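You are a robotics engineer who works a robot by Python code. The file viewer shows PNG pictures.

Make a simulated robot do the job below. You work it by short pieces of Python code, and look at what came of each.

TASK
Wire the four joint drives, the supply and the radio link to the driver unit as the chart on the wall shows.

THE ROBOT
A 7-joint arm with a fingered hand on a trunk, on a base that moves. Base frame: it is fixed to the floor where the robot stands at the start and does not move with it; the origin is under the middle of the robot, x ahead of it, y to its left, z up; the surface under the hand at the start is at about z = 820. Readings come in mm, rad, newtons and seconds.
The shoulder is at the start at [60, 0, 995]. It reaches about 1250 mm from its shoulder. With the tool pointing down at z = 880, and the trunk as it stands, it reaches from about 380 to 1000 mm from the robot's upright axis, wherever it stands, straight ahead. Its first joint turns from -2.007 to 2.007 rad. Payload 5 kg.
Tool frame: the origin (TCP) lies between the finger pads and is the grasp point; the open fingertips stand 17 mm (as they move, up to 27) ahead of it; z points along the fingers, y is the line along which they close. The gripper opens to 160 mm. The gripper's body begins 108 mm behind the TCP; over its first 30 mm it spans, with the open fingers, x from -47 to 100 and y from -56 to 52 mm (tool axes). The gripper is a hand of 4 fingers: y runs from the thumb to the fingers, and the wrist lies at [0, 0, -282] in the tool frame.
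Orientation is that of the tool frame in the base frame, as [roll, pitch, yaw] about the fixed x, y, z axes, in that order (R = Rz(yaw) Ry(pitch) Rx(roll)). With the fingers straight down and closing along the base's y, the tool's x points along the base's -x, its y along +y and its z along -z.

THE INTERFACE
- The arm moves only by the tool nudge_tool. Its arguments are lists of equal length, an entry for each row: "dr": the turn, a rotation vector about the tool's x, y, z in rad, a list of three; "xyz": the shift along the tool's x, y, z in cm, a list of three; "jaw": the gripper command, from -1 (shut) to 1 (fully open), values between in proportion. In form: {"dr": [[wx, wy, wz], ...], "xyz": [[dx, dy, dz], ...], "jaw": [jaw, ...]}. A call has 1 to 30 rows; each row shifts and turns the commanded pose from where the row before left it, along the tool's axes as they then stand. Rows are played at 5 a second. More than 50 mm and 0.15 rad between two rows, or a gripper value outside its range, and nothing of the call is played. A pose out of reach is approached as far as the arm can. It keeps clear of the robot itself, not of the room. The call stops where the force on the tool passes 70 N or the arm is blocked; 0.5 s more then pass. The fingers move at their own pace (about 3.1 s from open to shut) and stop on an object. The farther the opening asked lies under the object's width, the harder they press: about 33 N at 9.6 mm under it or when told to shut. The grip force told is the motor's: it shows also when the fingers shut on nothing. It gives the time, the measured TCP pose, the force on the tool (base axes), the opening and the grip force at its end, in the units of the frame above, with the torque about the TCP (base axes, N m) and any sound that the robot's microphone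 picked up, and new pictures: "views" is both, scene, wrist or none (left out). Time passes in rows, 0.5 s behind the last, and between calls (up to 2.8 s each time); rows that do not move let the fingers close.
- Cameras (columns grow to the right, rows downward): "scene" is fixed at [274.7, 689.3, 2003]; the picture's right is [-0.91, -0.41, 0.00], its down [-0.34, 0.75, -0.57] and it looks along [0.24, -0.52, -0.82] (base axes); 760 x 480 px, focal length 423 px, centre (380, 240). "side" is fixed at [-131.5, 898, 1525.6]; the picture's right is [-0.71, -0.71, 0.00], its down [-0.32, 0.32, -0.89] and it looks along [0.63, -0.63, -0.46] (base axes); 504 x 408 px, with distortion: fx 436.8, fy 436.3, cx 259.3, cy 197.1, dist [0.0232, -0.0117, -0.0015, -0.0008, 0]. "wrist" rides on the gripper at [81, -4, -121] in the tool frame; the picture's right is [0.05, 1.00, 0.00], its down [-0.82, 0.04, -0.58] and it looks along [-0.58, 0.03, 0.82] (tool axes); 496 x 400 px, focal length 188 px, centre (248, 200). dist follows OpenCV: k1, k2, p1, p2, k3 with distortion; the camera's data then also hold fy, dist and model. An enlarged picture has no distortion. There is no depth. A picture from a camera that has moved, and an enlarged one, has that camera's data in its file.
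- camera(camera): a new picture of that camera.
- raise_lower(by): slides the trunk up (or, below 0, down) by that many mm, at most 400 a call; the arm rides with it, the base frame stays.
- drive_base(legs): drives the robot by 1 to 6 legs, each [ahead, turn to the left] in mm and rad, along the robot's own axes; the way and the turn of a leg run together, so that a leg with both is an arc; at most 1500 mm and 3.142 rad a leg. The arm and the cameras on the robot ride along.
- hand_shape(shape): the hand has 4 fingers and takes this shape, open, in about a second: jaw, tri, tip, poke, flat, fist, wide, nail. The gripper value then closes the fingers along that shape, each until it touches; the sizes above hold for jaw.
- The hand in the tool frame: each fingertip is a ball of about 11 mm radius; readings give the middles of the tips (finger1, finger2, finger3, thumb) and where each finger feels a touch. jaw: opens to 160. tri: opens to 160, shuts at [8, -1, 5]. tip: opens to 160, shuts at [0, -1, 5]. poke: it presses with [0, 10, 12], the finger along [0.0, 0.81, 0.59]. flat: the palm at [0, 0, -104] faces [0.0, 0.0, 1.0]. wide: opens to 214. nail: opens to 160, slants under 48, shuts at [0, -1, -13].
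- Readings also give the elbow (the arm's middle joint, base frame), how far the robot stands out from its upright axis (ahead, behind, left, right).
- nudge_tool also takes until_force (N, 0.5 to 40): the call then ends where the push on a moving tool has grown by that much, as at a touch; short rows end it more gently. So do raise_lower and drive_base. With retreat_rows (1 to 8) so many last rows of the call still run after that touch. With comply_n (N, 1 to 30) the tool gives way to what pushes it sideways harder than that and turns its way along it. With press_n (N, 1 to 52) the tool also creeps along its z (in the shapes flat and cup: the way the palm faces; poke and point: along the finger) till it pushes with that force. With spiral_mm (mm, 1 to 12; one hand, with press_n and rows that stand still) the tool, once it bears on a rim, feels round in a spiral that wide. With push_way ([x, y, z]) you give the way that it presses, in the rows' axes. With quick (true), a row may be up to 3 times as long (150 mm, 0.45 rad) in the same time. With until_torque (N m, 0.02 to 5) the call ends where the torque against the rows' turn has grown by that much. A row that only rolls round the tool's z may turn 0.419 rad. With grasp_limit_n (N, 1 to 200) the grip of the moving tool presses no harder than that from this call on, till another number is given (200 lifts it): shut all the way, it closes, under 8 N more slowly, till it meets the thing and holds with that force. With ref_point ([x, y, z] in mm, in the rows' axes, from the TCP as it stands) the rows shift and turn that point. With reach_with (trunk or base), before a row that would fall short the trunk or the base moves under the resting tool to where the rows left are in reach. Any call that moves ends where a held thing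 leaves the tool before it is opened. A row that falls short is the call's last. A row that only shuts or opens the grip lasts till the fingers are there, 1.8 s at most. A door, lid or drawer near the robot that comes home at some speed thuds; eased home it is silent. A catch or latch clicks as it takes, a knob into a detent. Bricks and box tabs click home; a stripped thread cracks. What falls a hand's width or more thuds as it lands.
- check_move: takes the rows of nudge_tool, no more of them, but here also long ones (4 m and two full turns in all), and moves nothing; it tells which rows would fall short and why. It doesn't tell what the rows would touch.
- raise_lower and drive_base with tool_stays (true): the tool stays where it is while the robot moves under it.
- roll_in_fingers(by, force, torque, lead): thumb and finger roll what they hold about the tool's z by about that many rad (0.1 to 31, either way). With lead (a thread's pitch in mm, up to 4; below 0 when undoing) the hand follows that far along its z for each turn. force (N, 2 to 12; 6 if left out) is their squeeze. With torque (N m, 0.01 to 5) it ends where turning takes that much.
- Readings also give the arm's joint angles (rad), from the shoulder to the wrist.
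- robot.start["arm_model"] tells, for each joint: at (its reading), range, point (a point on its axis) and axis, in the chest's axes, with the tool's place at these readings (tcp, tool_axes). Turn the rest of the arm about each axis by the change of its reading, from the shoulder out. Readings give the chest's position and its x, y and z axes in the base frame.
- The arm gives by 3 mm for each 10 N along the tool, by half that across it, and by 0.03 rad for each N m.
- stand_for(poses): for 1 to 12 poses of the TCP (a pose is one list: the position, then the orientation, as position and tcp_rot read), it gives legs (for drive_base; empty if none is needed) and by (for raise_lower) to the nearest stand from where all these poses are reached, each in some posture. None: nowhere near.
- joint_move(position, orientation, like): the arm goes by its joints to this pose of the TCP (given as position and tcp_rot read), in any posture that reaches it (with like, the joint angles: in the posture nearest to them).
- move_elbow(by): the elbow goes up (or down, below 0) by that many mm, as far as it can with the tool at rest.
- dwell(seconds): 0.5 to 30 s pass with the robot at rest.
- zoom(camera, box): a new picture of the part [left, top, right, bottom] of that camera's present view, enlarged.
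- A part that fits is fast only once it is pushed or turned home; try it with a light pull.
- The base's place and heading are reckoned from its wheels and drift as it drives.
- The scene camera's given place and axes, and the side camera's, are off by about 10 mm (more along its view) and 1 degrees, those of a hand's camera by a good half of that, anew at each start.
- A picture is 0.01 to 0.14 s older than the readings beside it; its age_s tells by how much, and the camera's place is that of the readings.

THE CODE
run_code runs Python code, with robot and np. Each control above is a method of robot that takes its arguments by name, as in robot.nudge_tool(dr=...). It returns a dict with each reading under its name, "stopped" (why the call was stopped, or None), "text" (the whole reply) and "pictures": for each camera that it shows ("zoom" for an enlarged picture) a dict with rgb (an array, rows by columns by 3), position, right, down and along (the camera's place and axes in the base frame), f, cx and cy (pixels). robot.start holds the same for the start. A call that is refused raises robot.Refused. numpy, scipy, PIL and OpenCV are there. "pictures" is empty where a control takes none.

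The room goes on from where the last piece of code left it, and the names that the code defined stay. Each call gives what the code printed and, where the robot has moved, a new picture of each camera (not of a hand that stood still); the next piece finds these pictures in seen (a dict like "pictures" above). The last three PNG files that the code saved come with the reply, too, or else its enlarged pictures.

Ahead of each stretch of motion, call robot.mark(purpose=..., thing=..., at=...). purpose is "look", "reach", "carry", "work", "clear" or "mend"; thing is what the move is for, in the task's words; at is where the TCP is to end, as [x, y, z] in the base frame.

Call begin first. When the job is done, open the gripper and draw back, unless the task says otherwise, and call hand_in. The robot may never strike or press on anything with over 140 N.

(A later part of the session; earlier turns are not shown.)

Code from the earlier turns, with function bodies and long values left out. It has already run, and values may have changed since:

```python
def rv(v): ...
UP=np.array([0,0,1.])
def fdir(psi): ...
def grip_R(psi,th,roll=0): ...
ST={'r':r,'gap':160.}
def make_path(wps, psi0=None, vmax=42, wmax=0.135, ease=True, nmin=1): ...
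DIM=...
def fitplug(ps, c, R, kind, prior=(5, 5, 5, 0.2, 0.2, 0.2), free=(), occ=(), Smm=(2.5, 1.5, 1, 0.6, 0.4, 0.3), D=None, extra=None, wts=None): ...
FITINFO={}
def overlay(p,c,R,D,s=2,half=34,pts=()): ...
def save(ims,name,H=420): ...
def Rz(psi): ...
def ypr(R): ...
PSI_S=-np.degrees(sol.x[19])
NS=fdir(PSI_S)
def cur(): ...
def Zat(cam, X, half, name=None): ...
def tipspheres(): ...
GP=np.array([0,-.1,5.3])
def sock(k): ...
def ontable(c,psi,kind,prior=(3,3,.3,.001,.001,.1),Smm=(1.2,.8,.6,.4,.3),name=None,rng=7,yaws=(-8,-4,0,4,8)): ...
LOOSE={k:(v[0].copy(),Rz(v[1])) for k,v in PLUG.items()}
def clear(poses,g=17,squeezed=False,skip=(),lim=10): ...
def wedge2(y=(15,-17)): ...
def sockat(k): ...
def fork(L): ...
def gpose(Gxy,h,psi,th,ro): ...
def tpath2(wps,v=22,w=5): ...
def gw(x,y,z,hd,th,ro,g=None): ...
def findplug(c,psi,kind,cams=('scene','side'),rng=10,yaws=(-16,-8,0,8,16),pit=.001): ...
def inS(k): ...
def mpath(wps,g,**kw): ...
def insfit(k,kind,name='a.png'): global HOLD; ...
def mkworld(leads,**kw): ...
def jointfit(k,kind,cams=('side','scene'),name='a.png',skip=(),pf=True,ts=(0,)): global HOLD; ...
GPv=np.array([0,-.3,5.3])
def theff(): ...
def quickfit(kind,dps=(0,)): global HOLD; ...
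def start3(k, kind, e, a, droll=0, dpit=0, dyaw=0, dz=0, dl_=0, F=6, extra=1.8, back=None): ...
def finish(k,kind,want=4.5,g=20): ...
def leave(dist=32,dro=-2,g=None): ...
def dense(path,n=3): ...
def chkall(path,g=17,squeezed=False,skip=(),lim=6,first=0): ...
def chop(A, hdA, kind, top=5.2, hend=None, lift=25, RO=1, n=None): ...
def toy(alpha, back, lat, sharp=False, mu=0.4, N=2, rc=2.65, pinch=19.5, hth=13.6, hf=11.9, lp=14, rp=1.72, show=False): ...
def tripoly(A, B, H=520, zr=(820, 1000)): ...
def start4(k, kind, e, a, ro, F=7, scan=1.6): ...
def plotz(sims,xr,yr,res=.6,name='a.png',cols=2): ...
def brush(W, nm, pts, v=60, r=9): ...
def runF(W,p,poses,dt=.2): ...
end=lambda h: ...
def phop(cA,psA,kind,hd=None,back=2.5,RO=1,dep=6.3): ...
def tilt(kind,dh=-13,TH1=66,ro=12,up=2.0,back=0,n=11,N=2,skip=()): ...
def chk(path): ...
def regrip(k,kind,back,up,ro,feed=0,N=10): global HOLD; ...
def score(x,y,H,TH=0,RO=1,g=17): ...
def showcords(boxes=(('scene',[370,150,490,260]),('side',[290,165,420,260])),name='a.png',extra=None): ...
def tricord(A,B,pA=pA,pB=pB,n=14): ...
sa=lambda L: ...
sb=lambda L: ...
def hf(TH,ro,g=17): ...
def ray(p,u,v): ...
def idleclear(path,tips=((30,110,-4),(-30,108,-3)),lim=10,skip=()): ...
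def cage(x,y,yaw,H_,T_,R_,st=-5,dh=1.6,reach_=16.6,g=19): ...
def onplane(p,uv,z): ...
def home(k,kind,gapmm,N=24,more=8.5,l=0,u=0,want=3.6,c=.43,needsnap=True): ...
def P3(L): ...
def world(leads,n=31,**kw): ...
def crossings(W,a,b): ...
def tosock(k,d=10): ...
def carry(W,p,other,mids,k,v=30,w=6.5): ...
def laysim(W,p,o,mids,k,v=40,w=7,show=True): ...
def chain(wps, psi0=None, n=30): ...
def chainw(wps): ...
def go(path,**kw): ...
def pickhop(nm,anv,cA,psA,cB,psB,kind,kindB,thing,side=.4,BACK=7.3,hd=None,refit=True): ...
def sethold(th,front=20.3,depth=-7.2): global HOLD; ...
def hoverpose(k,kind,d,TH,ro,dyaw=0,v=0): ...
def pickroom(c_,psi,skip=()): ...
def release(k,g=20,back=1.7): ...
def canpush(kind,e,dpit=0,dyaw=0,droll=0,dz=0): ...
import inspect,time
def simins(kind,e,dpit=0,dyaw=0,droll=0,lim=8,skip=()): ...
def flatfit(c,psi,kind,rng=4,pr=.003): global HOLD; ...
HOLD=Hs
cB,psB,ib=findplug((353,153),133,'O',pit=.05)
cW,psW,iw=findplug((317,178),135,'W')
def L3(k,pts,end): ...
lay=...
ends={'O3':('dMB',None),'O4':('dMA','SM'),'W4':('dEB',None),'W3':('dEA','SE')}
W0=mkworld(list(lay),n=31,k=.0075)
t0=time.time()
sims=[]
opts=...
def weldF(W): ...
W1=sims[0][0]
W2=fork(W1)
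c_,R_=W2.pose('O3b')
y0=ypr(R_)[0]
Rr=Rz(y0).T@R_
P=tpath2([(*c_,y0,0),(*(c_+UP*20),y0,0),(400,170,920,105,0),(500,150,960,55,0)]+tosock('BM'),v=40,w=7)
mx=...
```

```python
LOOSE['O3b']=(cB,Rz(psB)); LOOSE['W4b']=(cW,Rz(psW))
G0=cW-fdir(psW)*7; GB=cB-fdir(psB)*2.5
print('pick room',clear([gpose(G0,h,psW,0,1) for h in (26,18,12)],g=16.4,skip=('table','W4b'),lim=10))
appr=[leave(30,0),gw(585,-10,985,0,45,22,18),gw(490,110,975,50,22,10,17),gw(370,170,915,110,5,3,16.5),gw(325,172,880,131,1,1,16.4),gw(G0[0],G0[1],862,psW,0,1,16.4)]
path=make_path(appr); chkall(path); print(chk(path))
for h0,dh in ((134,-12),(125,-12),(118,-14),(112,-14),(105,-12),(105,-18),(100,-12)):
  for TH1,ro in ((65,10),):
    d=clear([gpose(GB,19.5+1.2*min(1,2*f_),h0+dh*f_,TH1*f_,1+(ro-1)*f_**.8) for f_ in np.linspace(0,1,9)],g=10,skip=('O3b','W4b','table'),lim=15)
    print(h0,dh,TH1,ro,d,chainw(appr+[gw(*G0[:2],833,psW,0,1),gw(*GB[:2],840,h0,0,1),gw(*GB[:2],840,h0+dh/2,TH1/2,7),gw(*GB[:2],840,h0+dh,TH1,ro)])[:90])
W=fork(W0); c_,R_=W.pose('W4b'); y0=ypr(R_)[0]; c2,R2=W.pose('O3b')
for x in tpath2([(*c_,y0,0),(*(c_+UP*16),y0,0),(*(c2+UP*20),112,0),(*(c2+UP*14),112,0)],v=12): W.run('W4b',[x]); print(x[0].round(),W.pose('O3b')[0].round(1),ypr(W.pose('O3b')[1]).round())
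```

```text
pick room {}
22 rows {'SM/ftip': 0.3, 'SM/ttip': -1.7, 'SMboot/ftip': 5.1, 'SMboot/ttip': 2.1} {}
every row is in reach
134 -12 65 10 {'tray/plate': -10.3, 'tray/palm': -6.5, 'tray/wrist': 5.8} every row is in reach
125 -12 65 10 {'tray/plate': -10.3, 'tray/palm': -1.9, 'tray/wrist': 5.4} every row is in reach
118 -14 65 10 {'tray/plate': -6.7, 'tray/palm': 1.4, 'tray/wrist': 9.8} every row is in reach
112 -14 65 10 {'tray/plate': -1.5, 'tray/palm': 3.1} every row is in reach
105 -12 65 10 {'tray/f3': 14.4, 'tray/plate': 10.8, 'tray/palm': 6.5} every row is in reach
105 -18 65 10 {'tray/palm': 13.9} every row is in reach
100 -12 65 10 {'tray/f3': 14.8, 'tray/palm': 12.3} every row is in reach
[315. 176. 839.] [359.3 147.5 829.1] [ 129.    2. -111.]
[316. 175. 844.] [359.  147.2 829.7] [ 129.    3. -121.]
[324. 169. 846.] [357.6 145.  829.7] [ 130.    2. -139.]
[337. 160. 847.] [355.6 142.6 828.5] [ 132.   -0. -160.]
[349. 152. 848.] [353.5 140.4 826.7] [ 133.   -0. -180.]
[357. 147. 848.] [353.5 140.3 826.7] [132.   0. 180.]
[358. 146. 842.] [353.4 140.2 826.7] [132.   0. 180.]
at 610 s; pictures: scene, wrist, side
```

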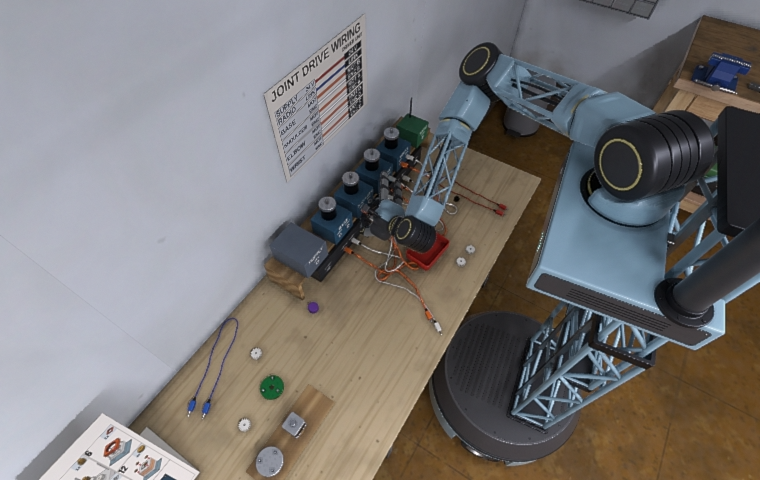

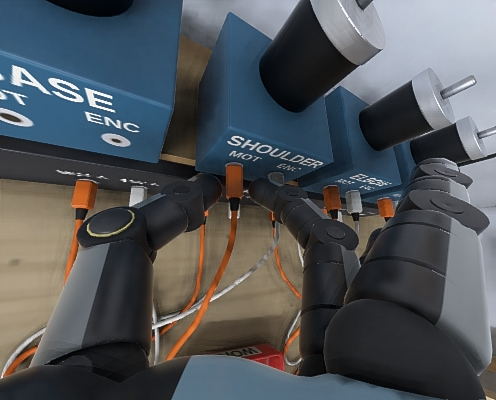

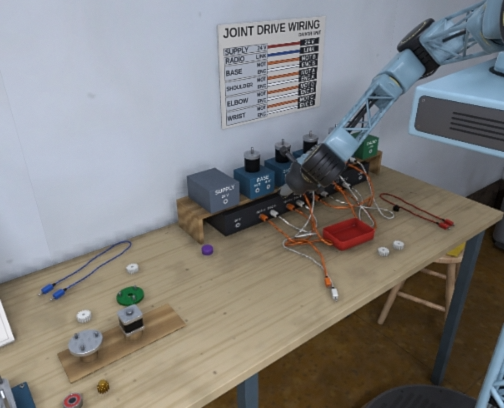

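```python
robot.mark(purpose='reach',thing='white lead (BASE ENC - ENC B), second plug',at=[321,172,838])
r=go(path)
cW,psW,i1=ontable(cW,psW,'W'); cB,psB,i2=ontable(cB,psB,'O',prior=(3,3,1,.3,.05,.1))
z=Zat('wrist',cB,60)
save([i1,i2,z['rgb']],'a.png',450)
```

```text
22 rows: every row is in reach
t 614.5 P [321.  174.4 868.4] ang [134.9   0.2   0.9] F [-0.3, 0.3, -0.8] T [-0.01, -0.01, -0.02] gap 16.4 grip 0.1 stop None
    fingertips: [[29.7, 124.5, -14.4], [-0.1, 18.6, 7.3], [-30.2, 124.7, -14.8], [-0.1, -21.6, 3.9]]
    joint angles: [-0.024, 1.381, 0.428, 2.37, 0.651, -0.712, -1.201]
    elbow: [554.6, 28.5, 1522.0]
    joints allow a turn about the tool's z of: [2.269, -4.363]
    off aim [1.92 2.35 1.23] [ 0.26  0.3  -0.11]
on table [317.07 176.54 826.  ] [134.8  -0.   -0. ]
on table [354.95 152.63 825.83] [134.5   0.2   0.2]
at 614 s; pictures: scene, wrist, side, a.png
```

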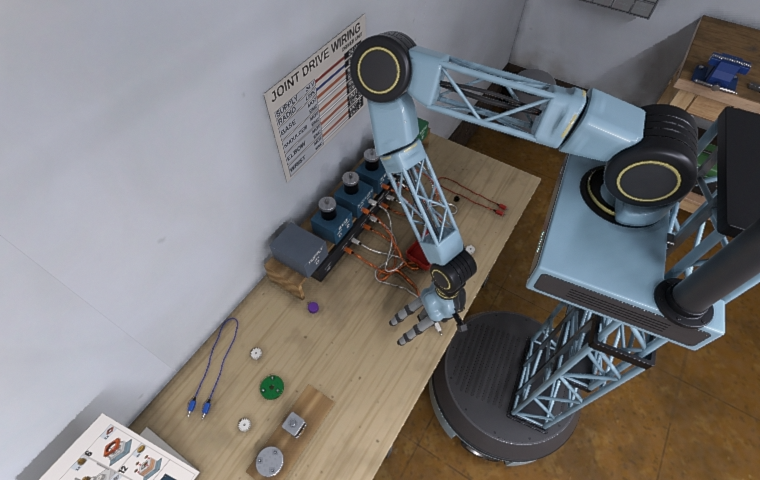

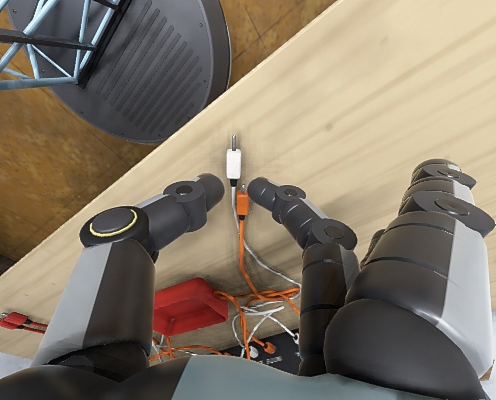

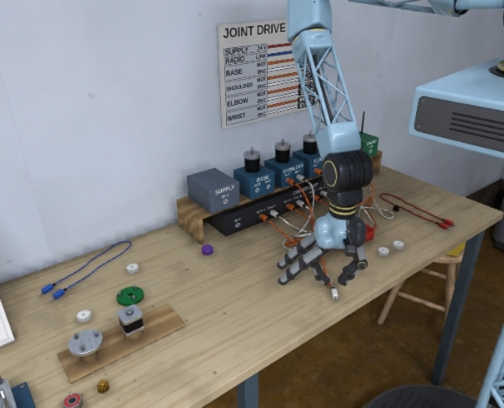

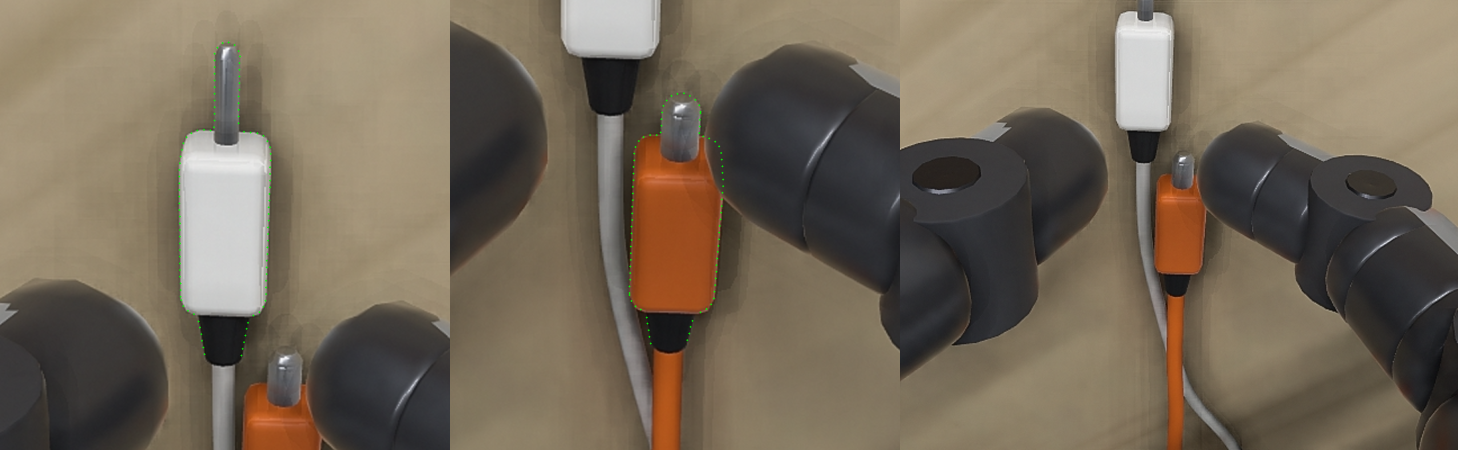

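```python
LOOSE['O3b']=(cB,Rz(psB))
out=pickhop('W4b','O3b',cW,psW,cB,psB,'W','O','white lead (BASE ENC - ENC B), second plug',side=.4,BACK=7,hd=107,refit=False)
print(out)
```

```text
9 rows: every row is in reach
t 616.9 P [320.  170.4 839.2] ang [134.9   0.2   0.5] F [-1.4, -2.4, 5.8] T [-0.14, 0.1, 0.02] gap 12.0 grip 2.0 stop None
    mean force: [-1.38, -1.55, 6.79]
    fingertips: [[30.1, 117.1, -7.8], [-0.4, 14.1, 5.4], [-29.9, 116.3, -8.0], [0.5, -19.2, 4.7]]
    touch: [-, [-0.3, 4.9, 5.0], -, [-1.8, -20.3, 15.9]]
    joint angles: [-0.017, 1.45, 0.408, 2.316, 0.625, -0.721, -1.211]
    elbow: [561.3, 24.2, 1490.2]
    joints allow a turn about the tool's z of: [1.92, -4.189]
    off aim [-0.06  0.95  2.35] [-0.09  0.55 -0.05]
   tip heights f1 27.3 f2 12.9 f3 27.1 thumb 13.3
plug [314.5 174.9 826.8] [136.1  -0.1  -0.3] tool c [ 7.1  -1.25 11.6 ] h by touch [-0.4, 11.2]
   over top: finger -0.9 thumb 1.0 | from front: 20.5 19.8
{'O3b/ftip': -1.5, 'O3b/ttip': -1.1} {}
11 rows: every row is in reach
t 619.4 P [357.2 150.  843.3] ang [106.9   0.2   1. ] F [-2.3, -1.5, 4.6] T [-0.02, 0.07, 0.03] gap 11.1 grip 2.6 stop None
    fingertips: [[30.1, 114.3, -7.9], [-0.4, 14.1, 5.4], [-29.2, 115.0, -6.3], [-0.4, -18.5, 3.0]]
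    touch: [-, [-0.4, 6.0, 5.9], -, [2.3, -9.9, 9.4]]
    joint angles: [0.154, 1.454, 0.48, 2.3, 0.719, -0.754, -0.965]
    elbow: [554.9, -55.3, 1488.0]
    joints allow a turn about the tool's z of: [1.745, -4.712]
    off aim [0.97 2.18 0.67] [ 0.23 -0.04 -0.12]
   tip heights f1 33.0 f2 17.7 f3 31.2 thumb 19.5
plug [354.7 159.7 838.8] [108.2  -2.    0. ] tool c [ 7.8  -0.92  4.26] h by touch [0.7, 6.3]
   over top: finger -7.8 thumb -6.3 | from front: 21.2 20.4
True
at 619 s; pictures: scene, wrist, side, a.png
```

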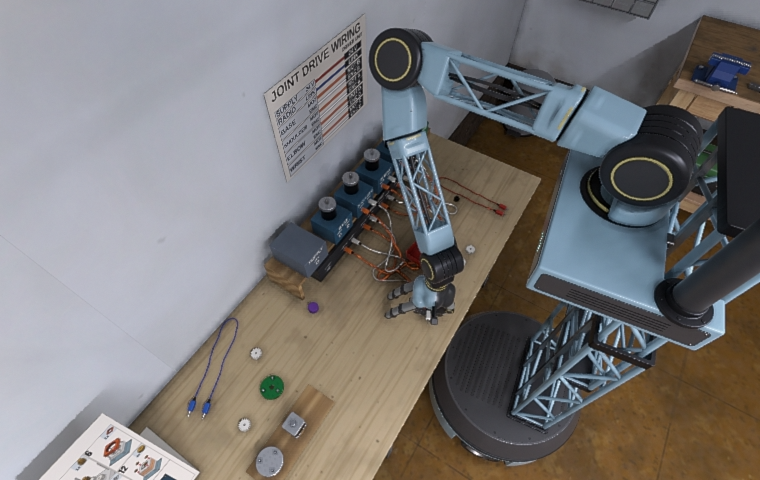

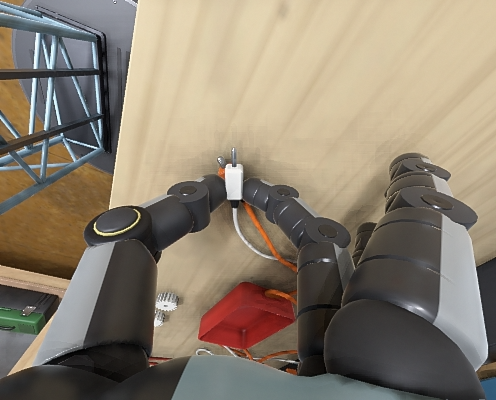

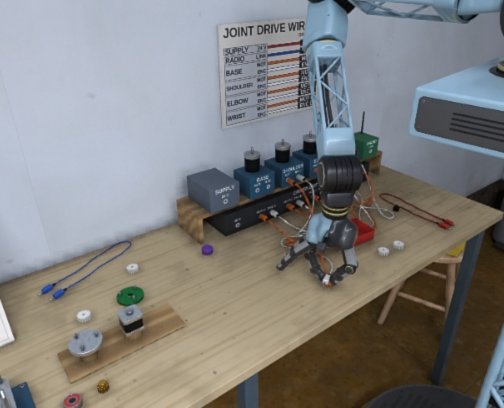

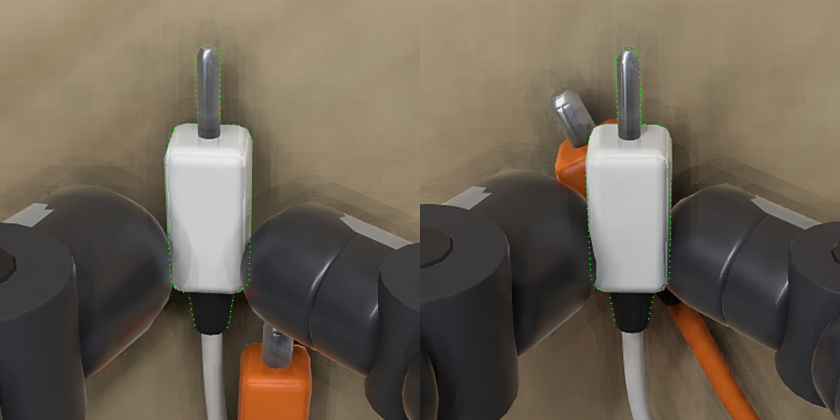

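```python
A,hd0,TH0,RO0,_=ST['G']; h0=(cur()[0]+cur()[1]@GP)[2]-820.2; Aa=(cur()[0]+cur()[1]@GP)
print(h0,Aa,A)
for dh,TH1,ro,up,back in ((-14,64,8.5,1.6,0),(-14,64,10,1.6,0),(-14,64,8.5,1.6,2),(-14,64,8.5,2.2,0),(-16,66,9,2.0,1)):
    ps=[gpose(Aa-fdir(hd0)*back*f_,h0+up*min(1,2*f_),hd0+dh*f_,TH1*f_,1+(ro-1)*f_**.8) for f_ in np.linspace(0,1,9)]
    print(dh,TH1,ro,up,back,clear(ps,g=10,skip=('W4b',),lim=7),[clear([p],g=10,skip=('W4b',),lim=7).get('O3b/ttip') for p in ps[::2]])
```

```text
17.508324854593525 [357.7198 152.487  837.7083] [356.7415 150.2809 825.141 ]
-14 64 8.5 1.6 0 {'table/tnail': 1.9, 'table/ftip': 6.6, 'table/ttip': 4.4, 'O3b/tnail': -0.4, 'O3b/ftip': -0.0, 'O3b/ttip': -5.6, 'table/tDIP': 6.0, 'tray/palm': 5.7} [-3.3, -3.6, -3.8, -4.7, -5.6]
-14 64 10 1.6 0 {'table/tnail': 1.7, 'table/ftip': 6.6, 'table/ttip': 3.9, 'O3b/tnail': -0.6, 'O3b/ftip': -0.0, 'O3b/ttip': -5.9, 'table/tDIP': 5.2, 'tray/palm': 6.7} [-3.3, -3.7, -4.0, -4.9, -5.9]
-14 64 8.5 1.6 2 {'table/tnail': 1.9, 'table/ftip': 6.6, 'table/ttip': 4.4, 'O3b/tnail': -0.7, 'O3b/ftip': -0.0, 'O3b/ttip': -4.9, 'table/tDIP': 6.0, 'tray/palm': 5.1} [-3.3, -3.4, -3.5, -4.2, -4.9]
-14 64 8.5 2.2 0 {'table/tnail': 2.3, 'table/ftip': 6.6, 'table/ttip': 5.0, 'O3b/tnail': -0.4, 'O3b/ftip': -0.0, 'O3b/ttip': -5.2, 'table/tDIP': 6.6, 'tray/palm': 6.3} [-3.3, -3.4, -3.4, -4.3, -5.2]
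-16 66 9 2.0 1 {'table/tnail': 2.1, 'table/ftip': 6.6, 'table/ttip': 4.6, 'O3b/tnail': -0.7, 'O3b/ftip': -0.0, 'O3b/ttip': -5.4, 'table/tDIP': 5.3, 'tray/palm': 3.3} [-3.3, -3.5, -3.6, -4.4, -5.4]
at 619 s; pictures: none, as the robot has not moved
```

```python
A,hd0,TH0,RO0,hh=ST['G']; ST['G']=(A+fdir(hd0+90)*2.8,hd0,TH0,RO0,hh)
robot.mark(purpose='carry',thing='white lead (BASE ENC - ENC B), second plug: turn it in the pinch',at=[355,146,842])
cc,RR=tilt('W',dh=-14,TH1=65,ro=9,up=1.8,N=1.9,skip=('O3b',))
```

```text
{'table/tnail': 1.3, 'table/ttip': 3.7, 'table/tDIP': 4.9, 'tray/palm': 4.3} {}
12 rows: every row is in reach
t 622.1 P [354.1 147.4 842. ] ang [93.  64.9  9. ] F [-0.2, -0.8, 0.5] T [0.0, -0.01, -0.01] gap 9.9 grip 1.4 stop None
    fingertips: [[30.2, 114.5, -8.2], [-0.3, 12.7, 5.7], [-30.2, 116.5, -8.1], [0.5, -17.9, 2.9]]
    touch: [-, [-3.6, 7.8, 5.5], -, [0.5, -7.8, 6.4]]
    joint angles: [1.208, 1.88, 0.499, 1.995, -0.04, 0.319, -1.187]
    elbow: [246.0, -425.7, 1280.7]
    joints allow a turn about the tool's z of: [5.236, -0.175]
    off aim [ 0.92  1.7  -0.08] [ 0.11  0.01 -0.28]
   tip heights f1 69.2 f2 20.1 f3 15.3 thumb 17.2
quick: score 0.30 th_eff 49.1   over top: finger -9.1 thumb -5.1 | from front: 20.9 20.8
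plug [351.2 159.1 841.5] [99.3 -4.7  6.9] th_eff 59.4 skew 5.8   over top: finger -4.3 thumb -12.4 | from front: 22.5 21.1
at 622 s; pictures: scene, wrist, side, a.png
```

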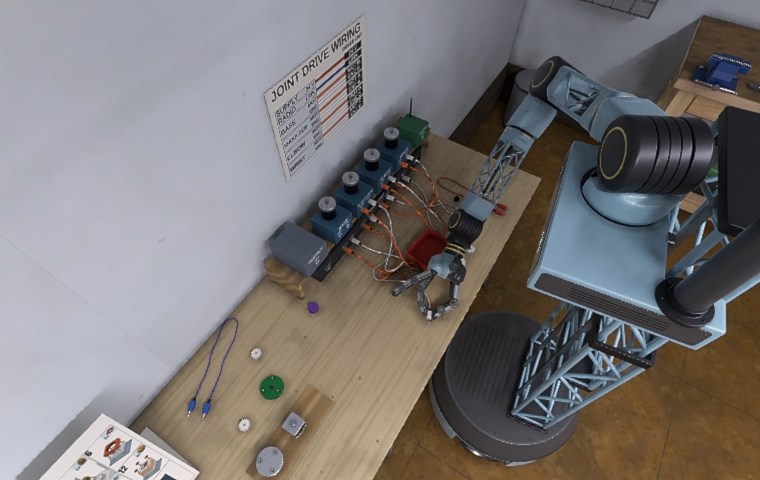

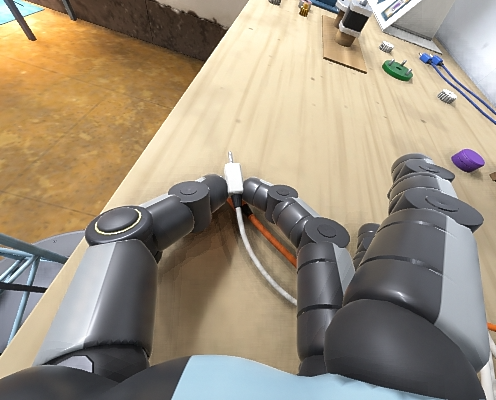

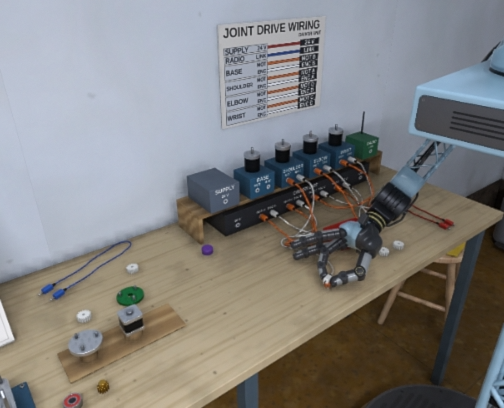

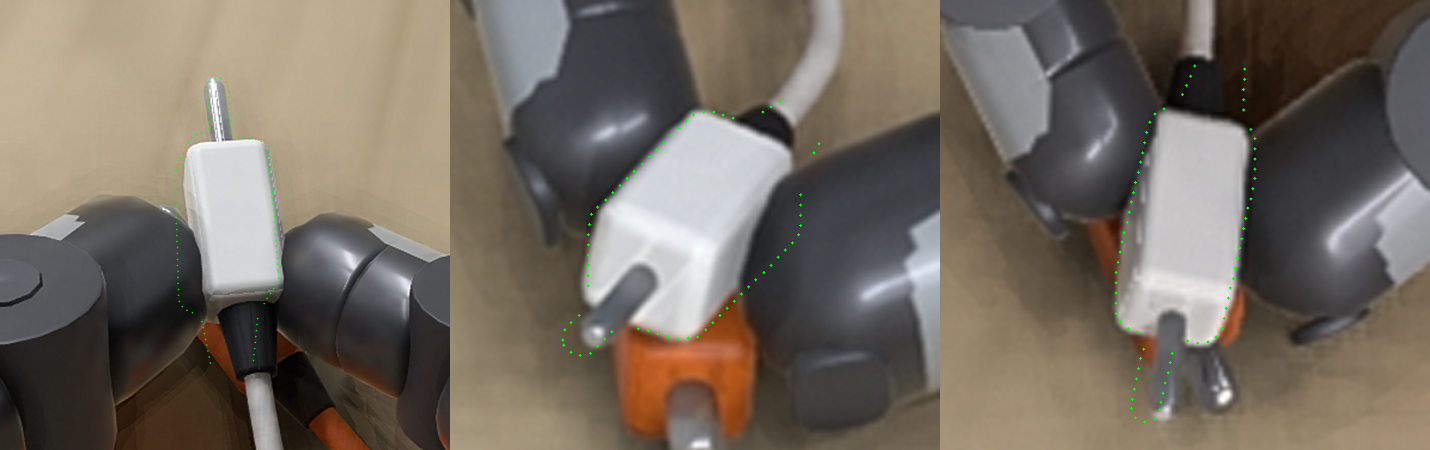

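```python
sethold(55,20.7,-6.8); quickfit('W',dps=(-6,0,6))
if not 48<theff()<62: sethold(55,20.7,-6.8)
hv=hoverpose('BE','W',10,53,28,-3); print(np.round(hv[0],1),np.round(hv[1:],1))
good=[]
for (h1,t1),(h2,t2),(h3,t3) in [((88,52),(80,35),(48,30)),((90,50),(84,30),(50,26)),((86,54),(74,38),(42,34)),((92,50),(88,28),(55,24))]:
  for z2,z3 in ((905,945),(920,960)):
    car=[gw(358,152,877,h1,t1,10),gw(405,175,z2,h2,t2,11),gw(505,150,z3,h3,t3,16),gw(585,70,968,3,48,25),gw(617,43,950,-9,53,28)]
    path=mpath(car+[hv],0); t=chk(path+[(hv[0]+NS*30,grip_R(*hv[1:4]),0)])
    print(h1,t1,h2,t2,h3,t3,z2,z3,len(path),t[:80])
    if 'every' in t: good.append(car)
```

```text
over top: finger -7.4 thumb -6.2 | from front: 19.9 21.6
quick: score 0.17 th_eff 58.9   over top: finger -7.7 thumb -5.8 | from front: 22.2 22.2
[630.7  38.4 945.3] [-10.8  53.   28.    0. ]
88 52 80 35 48 30 905 945 19 every row is in reach
88 52 80 35 48 30 920 960 19 every row is in reach
90 50 84 30 50 26 905 945 20 every row is in reach
90 50 84 30 50 26 920 960 20 every row is in reach
86 54 74 38 42 34 905 945 18 would fall short: row 9 (row 9: the arm would meet the robot's body; short by 12
86 54 74 38 42 34 920 960 18 would fall short: row 10 (row 10: the arm would meet the robot's body; short by 
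92 50 88 28 55 24 905 945 20 every row is in reach
92 50 88 28 55 24 920 960 20 every row is in reach
at 622 s; pictures: scene, wrist, side, 2044_zoom.png
```

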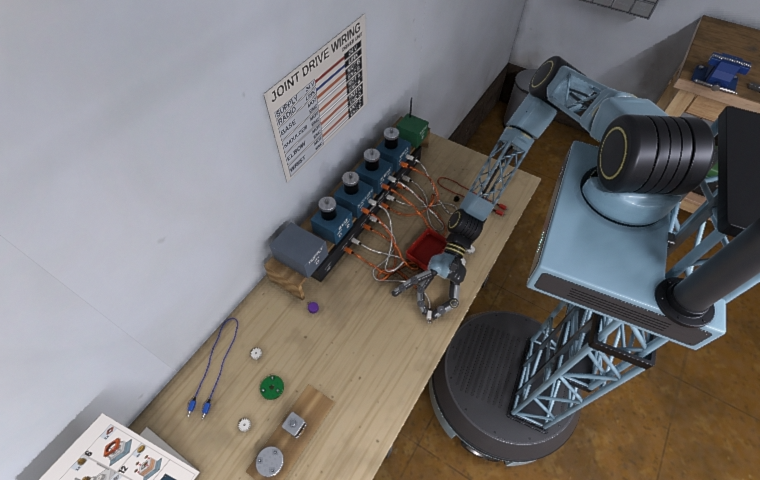

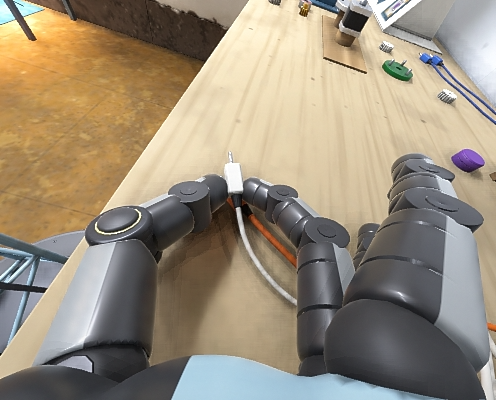

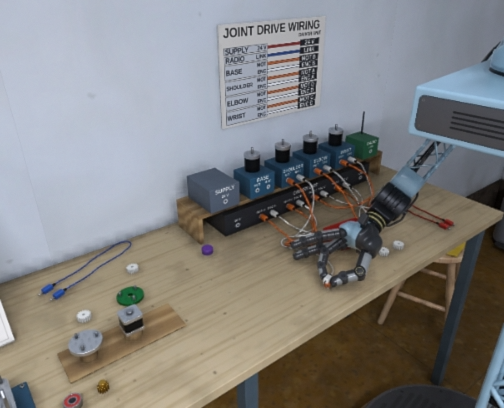

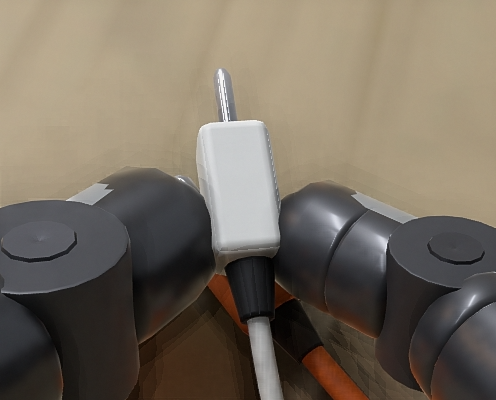

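```python
P_,R_=cur(); sethold(55,20.7,-6.8); c0=P_+R_@HOLD[0]; R0=R_@HOLD[1]; Gw=P_+R_@GPv
ps=[Zat('wrist',c0,36),Zat('side',c0,25),Zat('scene',c0,25)]; occ=tipspheres(); res=[]
for rl in (-15,0,15,30):
  for sk in (4,9):
    Q=R0@rv(np.radians([0,0,sk]))@rv(np.radians([rl,0,0]))@R0.T
    c1,R1,_=fitplug(ps[:1],Gw+Q@(c0-Gw),Q@R0,'W',prior=(2,2,1,.15,.08,.1),occ=occ,Smm=(1.6,1.1,.7,.5,.35))
    _,C,E,wg,sc=FITINFO['obs'][0]; s_=(wg*np.exp(-(np.abs(((C[:,4:6]-E)*C[:,6:8]).sum(1))/sc/.2)**2)).sum()/len(C)
    HOLD=(R_.T@(c1-P_),R_.T@R1); print(rl,sk,'score %.2f'%s_,ypr(R1).round(1),'th %.1f'%theff(),end=''); wedge2(); res.append((s_,c1,R1))
s_,c1,R1=max(res,key=lambda t:t[0]); HOLD=(R_.T@(c1-P_),R_.T@R1)
save([overlay(p,c1,R1,DIM['W']) for p in ps],'a.png',500)
```

```text
over top: finger -7.4 thumb -6.2 | from front: 19.9 21.6
-15 4 score 0.42 [103.6  -7.8 -18.1] th 55.6   over top: finger -11.0 thumb -5.7 | from front: 22.4 18.9
-15 9 score 0.43 [103.7  -8.3 -17.8] th 55.0   over top: finger -10.7 thumb -5.6 | from front: 22.5 18.9
0 4 score 0.43 [103.5  -7.5 -17.9] th 55.9   over top: finger -11.1 thumb -5.8 | from front: 22.4 18.9
0 9 score 0.64 [104.7  -7.6  -5. ] th 55.5   over top: finger -7.0 thumb -8.9 | from front: 23.0 18.9
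15 4 score 0.63 [104.7  -7.7  -5.1] th 55.5   over top: finger -7.2 thumb -9.1 | from front: 22.9 18.8
15 9 score 0.63 [104.6  -7.4  -5. ] th 55.8   over top: finger -7.2 thumb -9.1 | from front: 22.9 18.8
30 4 score 0.30 [103.9 -15.9  21.5] th 47.4   over top: finger 0.7 thumb -15.6 | from front: 22.8 19.8
30 9 score 0.64 [104.7  -7.6  -5.2] th 55.6   over top: finger -7.2 thumb -9.1 | from front: 22.9 18.8
at 622 s; pictures: a.png
```

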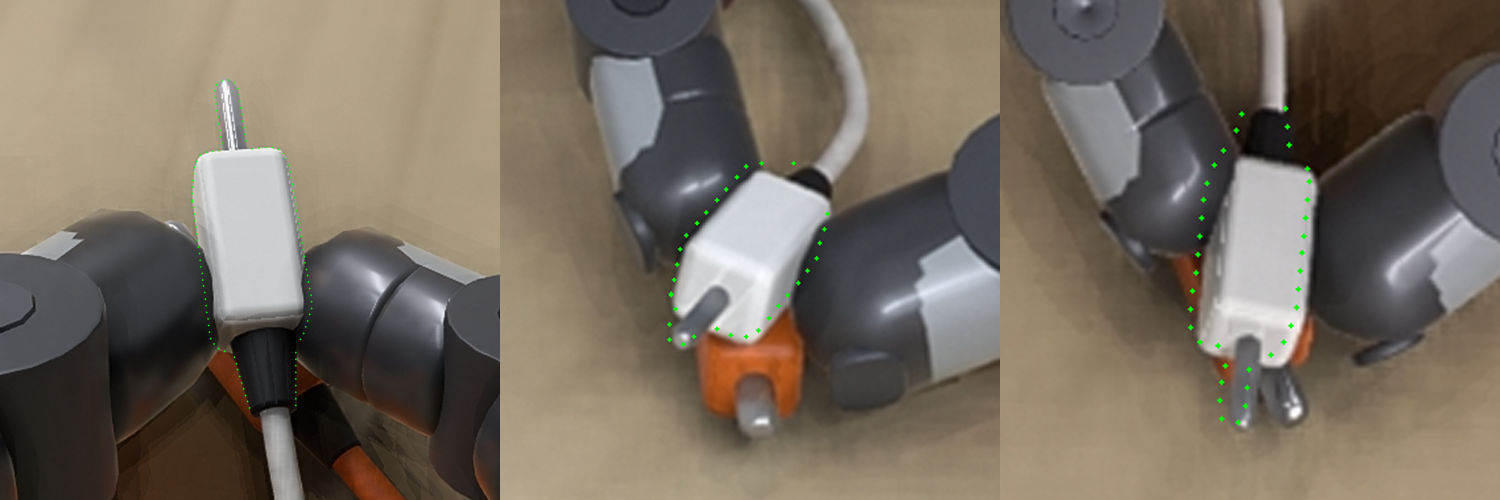

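```python
robot.mark(purpose='carry',thing='white lead: second plug to BASE ENC',at=np.round(hv[0]).tolist())
A,hd0,TH0,RO0,_=ST['G']; h0=(ST['cmd'][0]+ST['cmd'][1]@GP)[2]-820.2
r=go([(*gpose(A,h0+.3,hd0+2,TH0-1,RO0),0),(*gpose(A,h0+1,hd0+3,TH0-2,RO0),0)],grasp_limit_n=10)
P_,R_=cur(); c0=P_+R_@HOLD[0]; R0=R_@HOLD[1]; Gw=P_+R_@GPv; p=Zat('wrist',c0,36); occ=tipspheres(); res=[]
for rl in (0,-8):
  for sk in (0,-5):
    Q=R0@rv(np.radians([0,0,sk]))@rv(np.radians([rl,0,0]))@R0.T
    c1,R1,_=fitplug([p],Gw+Q@(c0-Gw),Q@R0,'W',prior=(2,2,1,.15,.08,.1),occ=occ,Smm=(1.6,1.1,.7,.5,.35))
    _,C,E,wg,sc=FITINFO['obs'][0]; s_=(wg*np.exp(-(np.abs(((C[:,4:6]-E)*C[:,6:8]).sum(1))/sc/.2)**2)).sum()/len(C); res.append((s_,c1,R1))
s_,c1,R1=max(res,key=lambda t:t[0]); HOLD=(R_.T@(c1-P_),R_.T@R1); print('score %.2f'%s_,ypr(R1).round(1),'th %.1f skew %.1f'%(theff(),np.degrees(np.arcsin(-HOLD[1][1,0]))),end=''); wedge2()
save([overlay(p,c1,R1,DIM['W'])],'a.png',450)
```

```text
t 623.0 P [355.  145.4 842.9] ang [95.4 63.   8.9] F [0.1, 1.2, -0.4] T [0.0, -0.02, 0.0] gap 8.1 grip 5.3 stop None
    fingertips: [[30.3, 104.7, -0.3], [0.0, 12.7, 6.4], [-29.8, 105.4, -0.8], [-0.1, -15.2, 3.3]]
    touch: [-, [0.3, 7.9, 5.6], -, [0.2, -6.5, 4.7]]
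    joint angles: [1.154, 1.847, 0.503, 2.004, -0.04, 0.302, -1.168]
    elbow: [268.7, -423.1, 1297.8]
    joints allow a turn about the tool's z of: [5.236, -0.698]
    off aim [ 0.94  1.21 -0.5 ] [ 0.17  0.05 -0.51]
score 0.61 [105.7  -5.4  -5.1] th 56.1 skew 9.2   over top: finger -7.7 thumb -9.2 | from front: 22.4 19.0
at 623 s; pictures: scene, wrist, side, a.png
```

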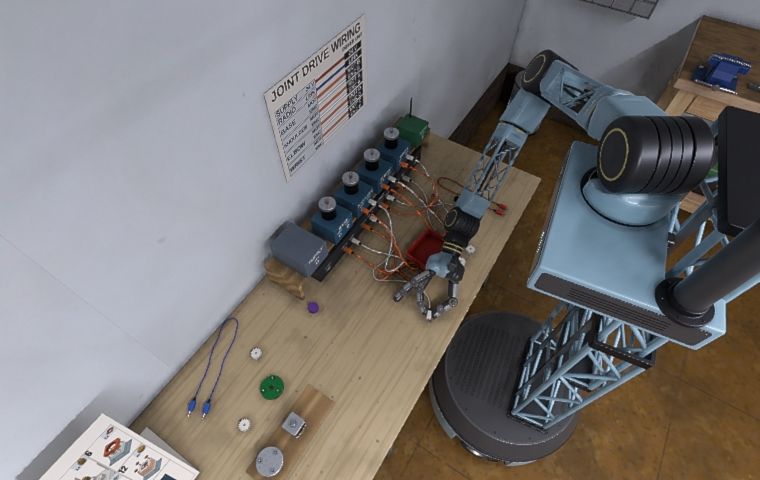

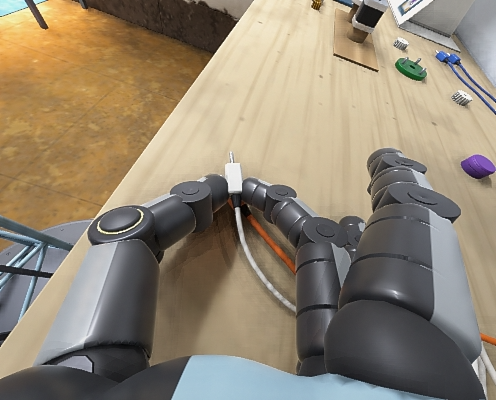

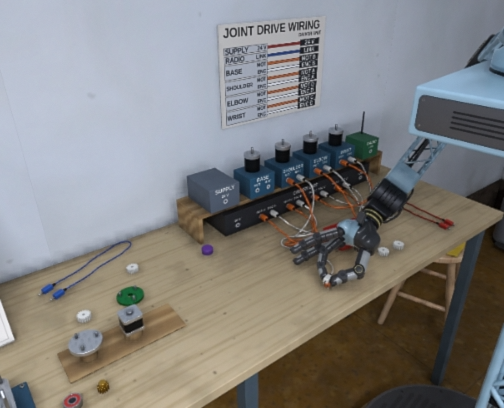

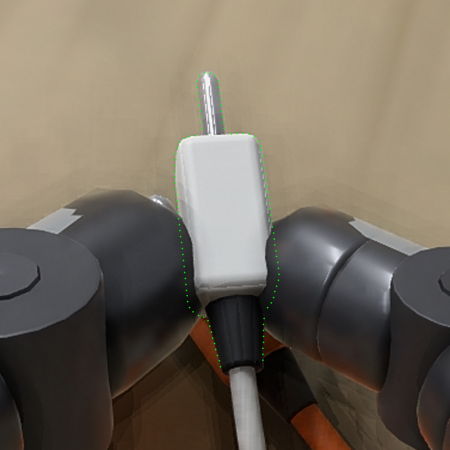

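```python
Hs=HOLD; sethold(55,20.7,-7.8); hv=hoverpose('BE','W',10,54,28,-5); HOLD=Hs; print(np.round(hv[0],1),np.round(hv[1:],1))
car=[gw(359,152,879,91,50,10),gw(405,175,915,84,30,11),gw(505,150,955,50,26,16),gw(585,70,968,3,48,25),gw(617,43,950,-10,53,28)]
path=mpath(car+[hv],0); chkall(path,g=10,squeezed=True,skip=('O3b',)); t=chk(path+[(hv[0]+NS*30,grip_R(*hv[1:4]),0)]); print(t)
if 'every' in t:
    r=go(path,grasp_limit_n=10)
    quickfit('W',dps=(-6,0,6)); e,a=jointfit('BE','W')
```

```text
over top: finger -8.4 thumb -7.2 | from front: 19.9 21.6
[632.1  39.6 940.5] [-12.8  54.   28.    0. ]
20 rows {'table/f3': 1.9} {}
every row is in reach
20 rows: every row is in reach
t 627.6 P [632.4  38.5 939.4] ang [-13.1  53.7  27.8] F [-0.4, -0.6, 0.3] T [-0.02, 0.04, -0.02] gap 5.3 grip 10.1 stop None
    fingertips: [[30.4, 94.4, 3.3], [-0.2, 11.0, 5.7], [-30.1, 94.7, 3.9], [-0.4, -14.3, 3.0]]
    touch: [-, [0.0, 7.0, 5.1], -, [0.3, -6.8, 5.1]]
    joint angles: [0.616, 1.859, 0.852, 2.098, 0.173, -1.88, 0.188]
    elbow: [462.6, -246.4, 1298.2]
    joints allow a turn about the tool's z of: [0.0, -5.236]
    off aim [ 0.26  0.15 -0.91] [ 0.22  0.04 -0.34]
quick: score 0.58 th_eff 54.2   over top: finger -7.3 thumb -9.5 | from front: 22.5 19.0
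panel shift [-0.65 -0.69  0.39] turn [-0.01 -0.02 -0.05] R 7.14 BM:48/0.02 d24:48/0.02
pts [107, 0, 8] th_eff 54.0 skew 9.2   over top: finger -7.2 thumb -9.3 | from front: 22.5 19.0
BE pin tip: in -8.78 left 5.02 up -2.60 | yaw 2.9 pitch(up) -4.4
at 628 s; pictures: scene, wrist, side, a.png
```

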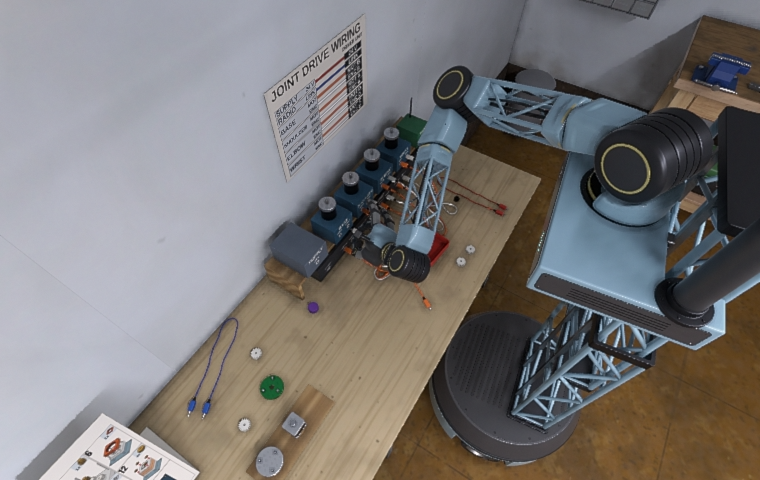

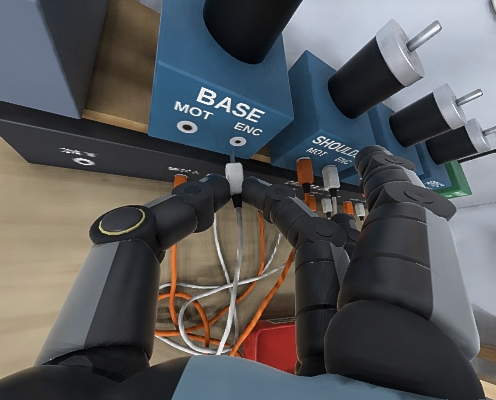

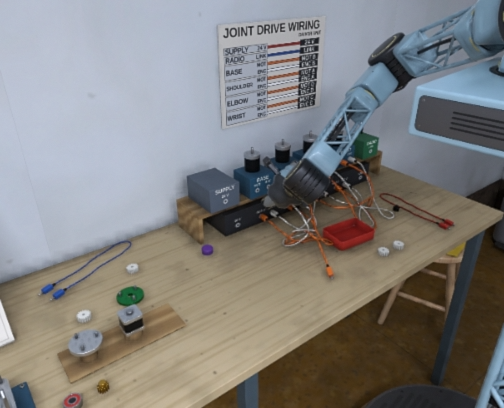

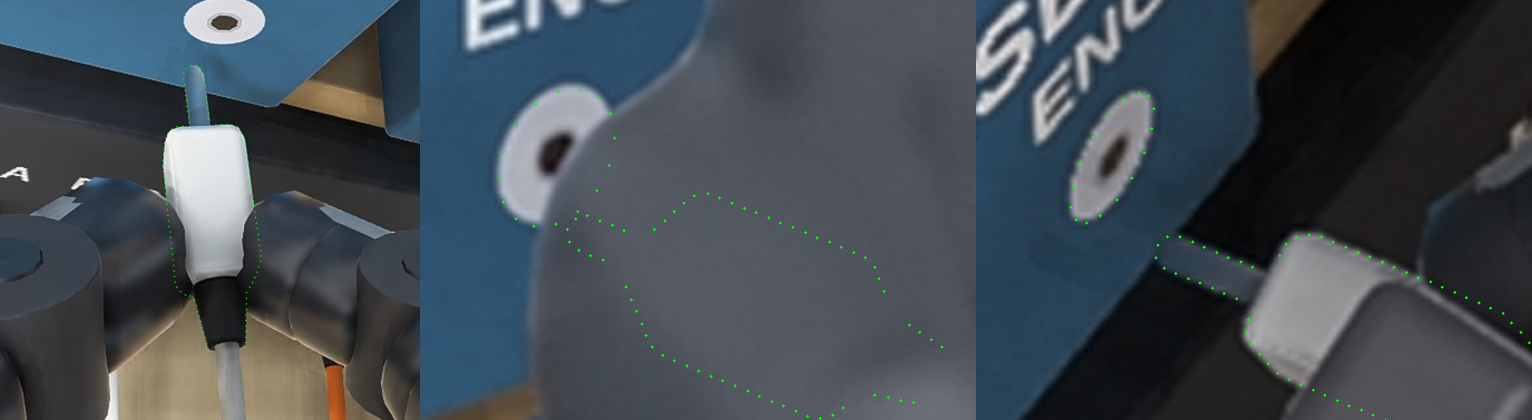

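```python
for dp,dy in ((0,0),(2,0),(3,-1),(1.5,-1)): simins('W',e,dp,dy)
print([ (np.round(j['range'],2)) for j in robot.start['arm_model']['joints']] if 'joints' in robot.start['arm_model'] else robot.start['arm_model'])
```

```text
[-13.1  53.9  27.8] squeezed {'module/tnail': 4.7} open {'module/tnail': 4.3, 'module/ttip': 7.8} True
[-14.2  56.1  27.6] squeezed {'module/tnail': 4.4, 'module/ttip': 7.9} open {'module/tnail': 3.9, 'module/ttip': 7.4} True
[-15.7  57.3  27.4] squeezed {'module/tnail': 4.0, 'module/ttip': 7.5} open {'module/tnail': 3.4, 'module/ttip': 6.9} True
[-14.9  55.6  27.6] squeezed {'module/tnail': 4.2, 'module/ttip': 7.7} open {'module/tnail': 3.7, 'module/ttip': 7.2} True
{'at': [1.36589, 0.23091, 0.39985, 1.6153, -0.09303, 1.31406, -2.5234], 'range': [[-1.95477, 1.95477], [-0.31416, 2.70526], [-2.56563, 2.56563], [0.03491, 2.56563], [-2.86234, 2.86234], [-2.00713, 2.00713], [-3.00197, 3.00197]], 'point': [[60.0, 0.1, -99.9], [60.0, 0.1, 0.1], [66.9, -33.4, 145.9], [107.5, -146.2, 476.9], [193.3, -273.6, 481.1], [369.1, -520.5, 401.6], [369.1, -520.6, 331.6]], 'axis': [[0.0, -0.0001, -1.0], [0.9791, 0.2034, 0.0], [0.0465, -0.224, 0.9735], [0.8248, 0.5584, 0.0891], [0.5609, -0.788, -0.2538], [0.8146, 0.5801, -0.0008], [-0.0005, -0.0006, -1.0]], 'slides': [False, False, False, False, False, False, False], 'tcp': [369.0, -520.7, 119.9], 'tool_axes': [[-1.0, -0.0006, 0.0005], [-0.0006, 1.0, -0.0006], [-0.0005, -0.0006, -1.0]]}
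at 628 s; pictures: scene, wrist, side
```

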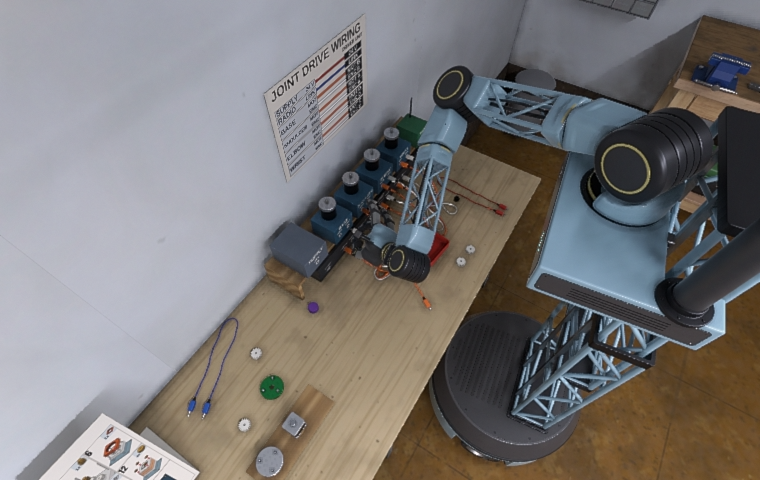

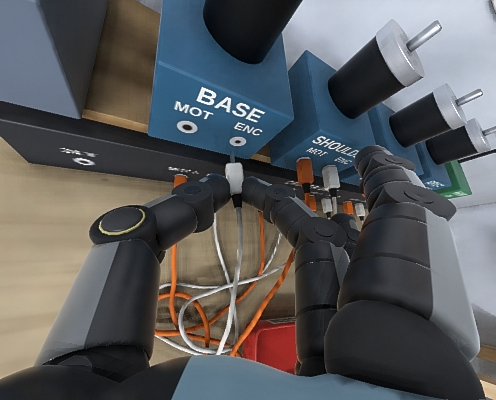

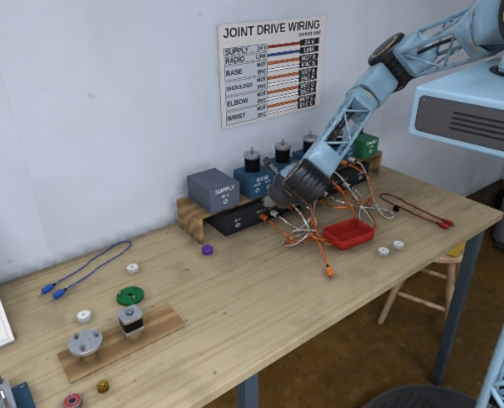

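```python
robot.mark(purpose='work',thing='white plug into BASE ENC: start the pin',at=sockat('BE'))
r=start3('BE','W',e,a,dpit=2,dyaw=0)
g_=insfit('BE','W'); print(g_)
```

```text
t 629.7 P [647.4  33.  940.2] ang [-14.1  56.   27.6] F [-2.5, -1.7, 0.7] T [0.01, -0.03, -0.07] gap 5.7 grip 10.2 stop None
    fingertips: [[30.4, 94.4, 3.3], [-0.2, 11.0, 5.7], [-30.1, 94.7, 3.9], [-0.4, -14.3, 3.0]]
    touch: [-, [0.4, 7.1, 4.9], -, [0.0, -6.6, 4.9]]
    joint angles: [0.611, 1.85, 0.843, 2.072, 0.147, -1.868, 0.199]
    elbow: [464.2, -242.3, 1302.6]
    joints allow a turn about the tool's z of: [0.0, -5.236]
    F panel [-2.2 -2.   0.7]
panel shift [-0.09  0.38  0.05] turn [-0.    0.01 -0.  ] R 7.14 BM:48/0.02 d24:48/0.02
BE body to face 6.72 mm | yaw 1.1 pitch(up) -0.2 tool c [ 5.59 -0.25 10.75]
   over top: finger -6.5 thumb -8.9 | from front: 21.8 19.8
6.716051109505005
at 630 s; pictures: scene, wrist, side, a.png
```

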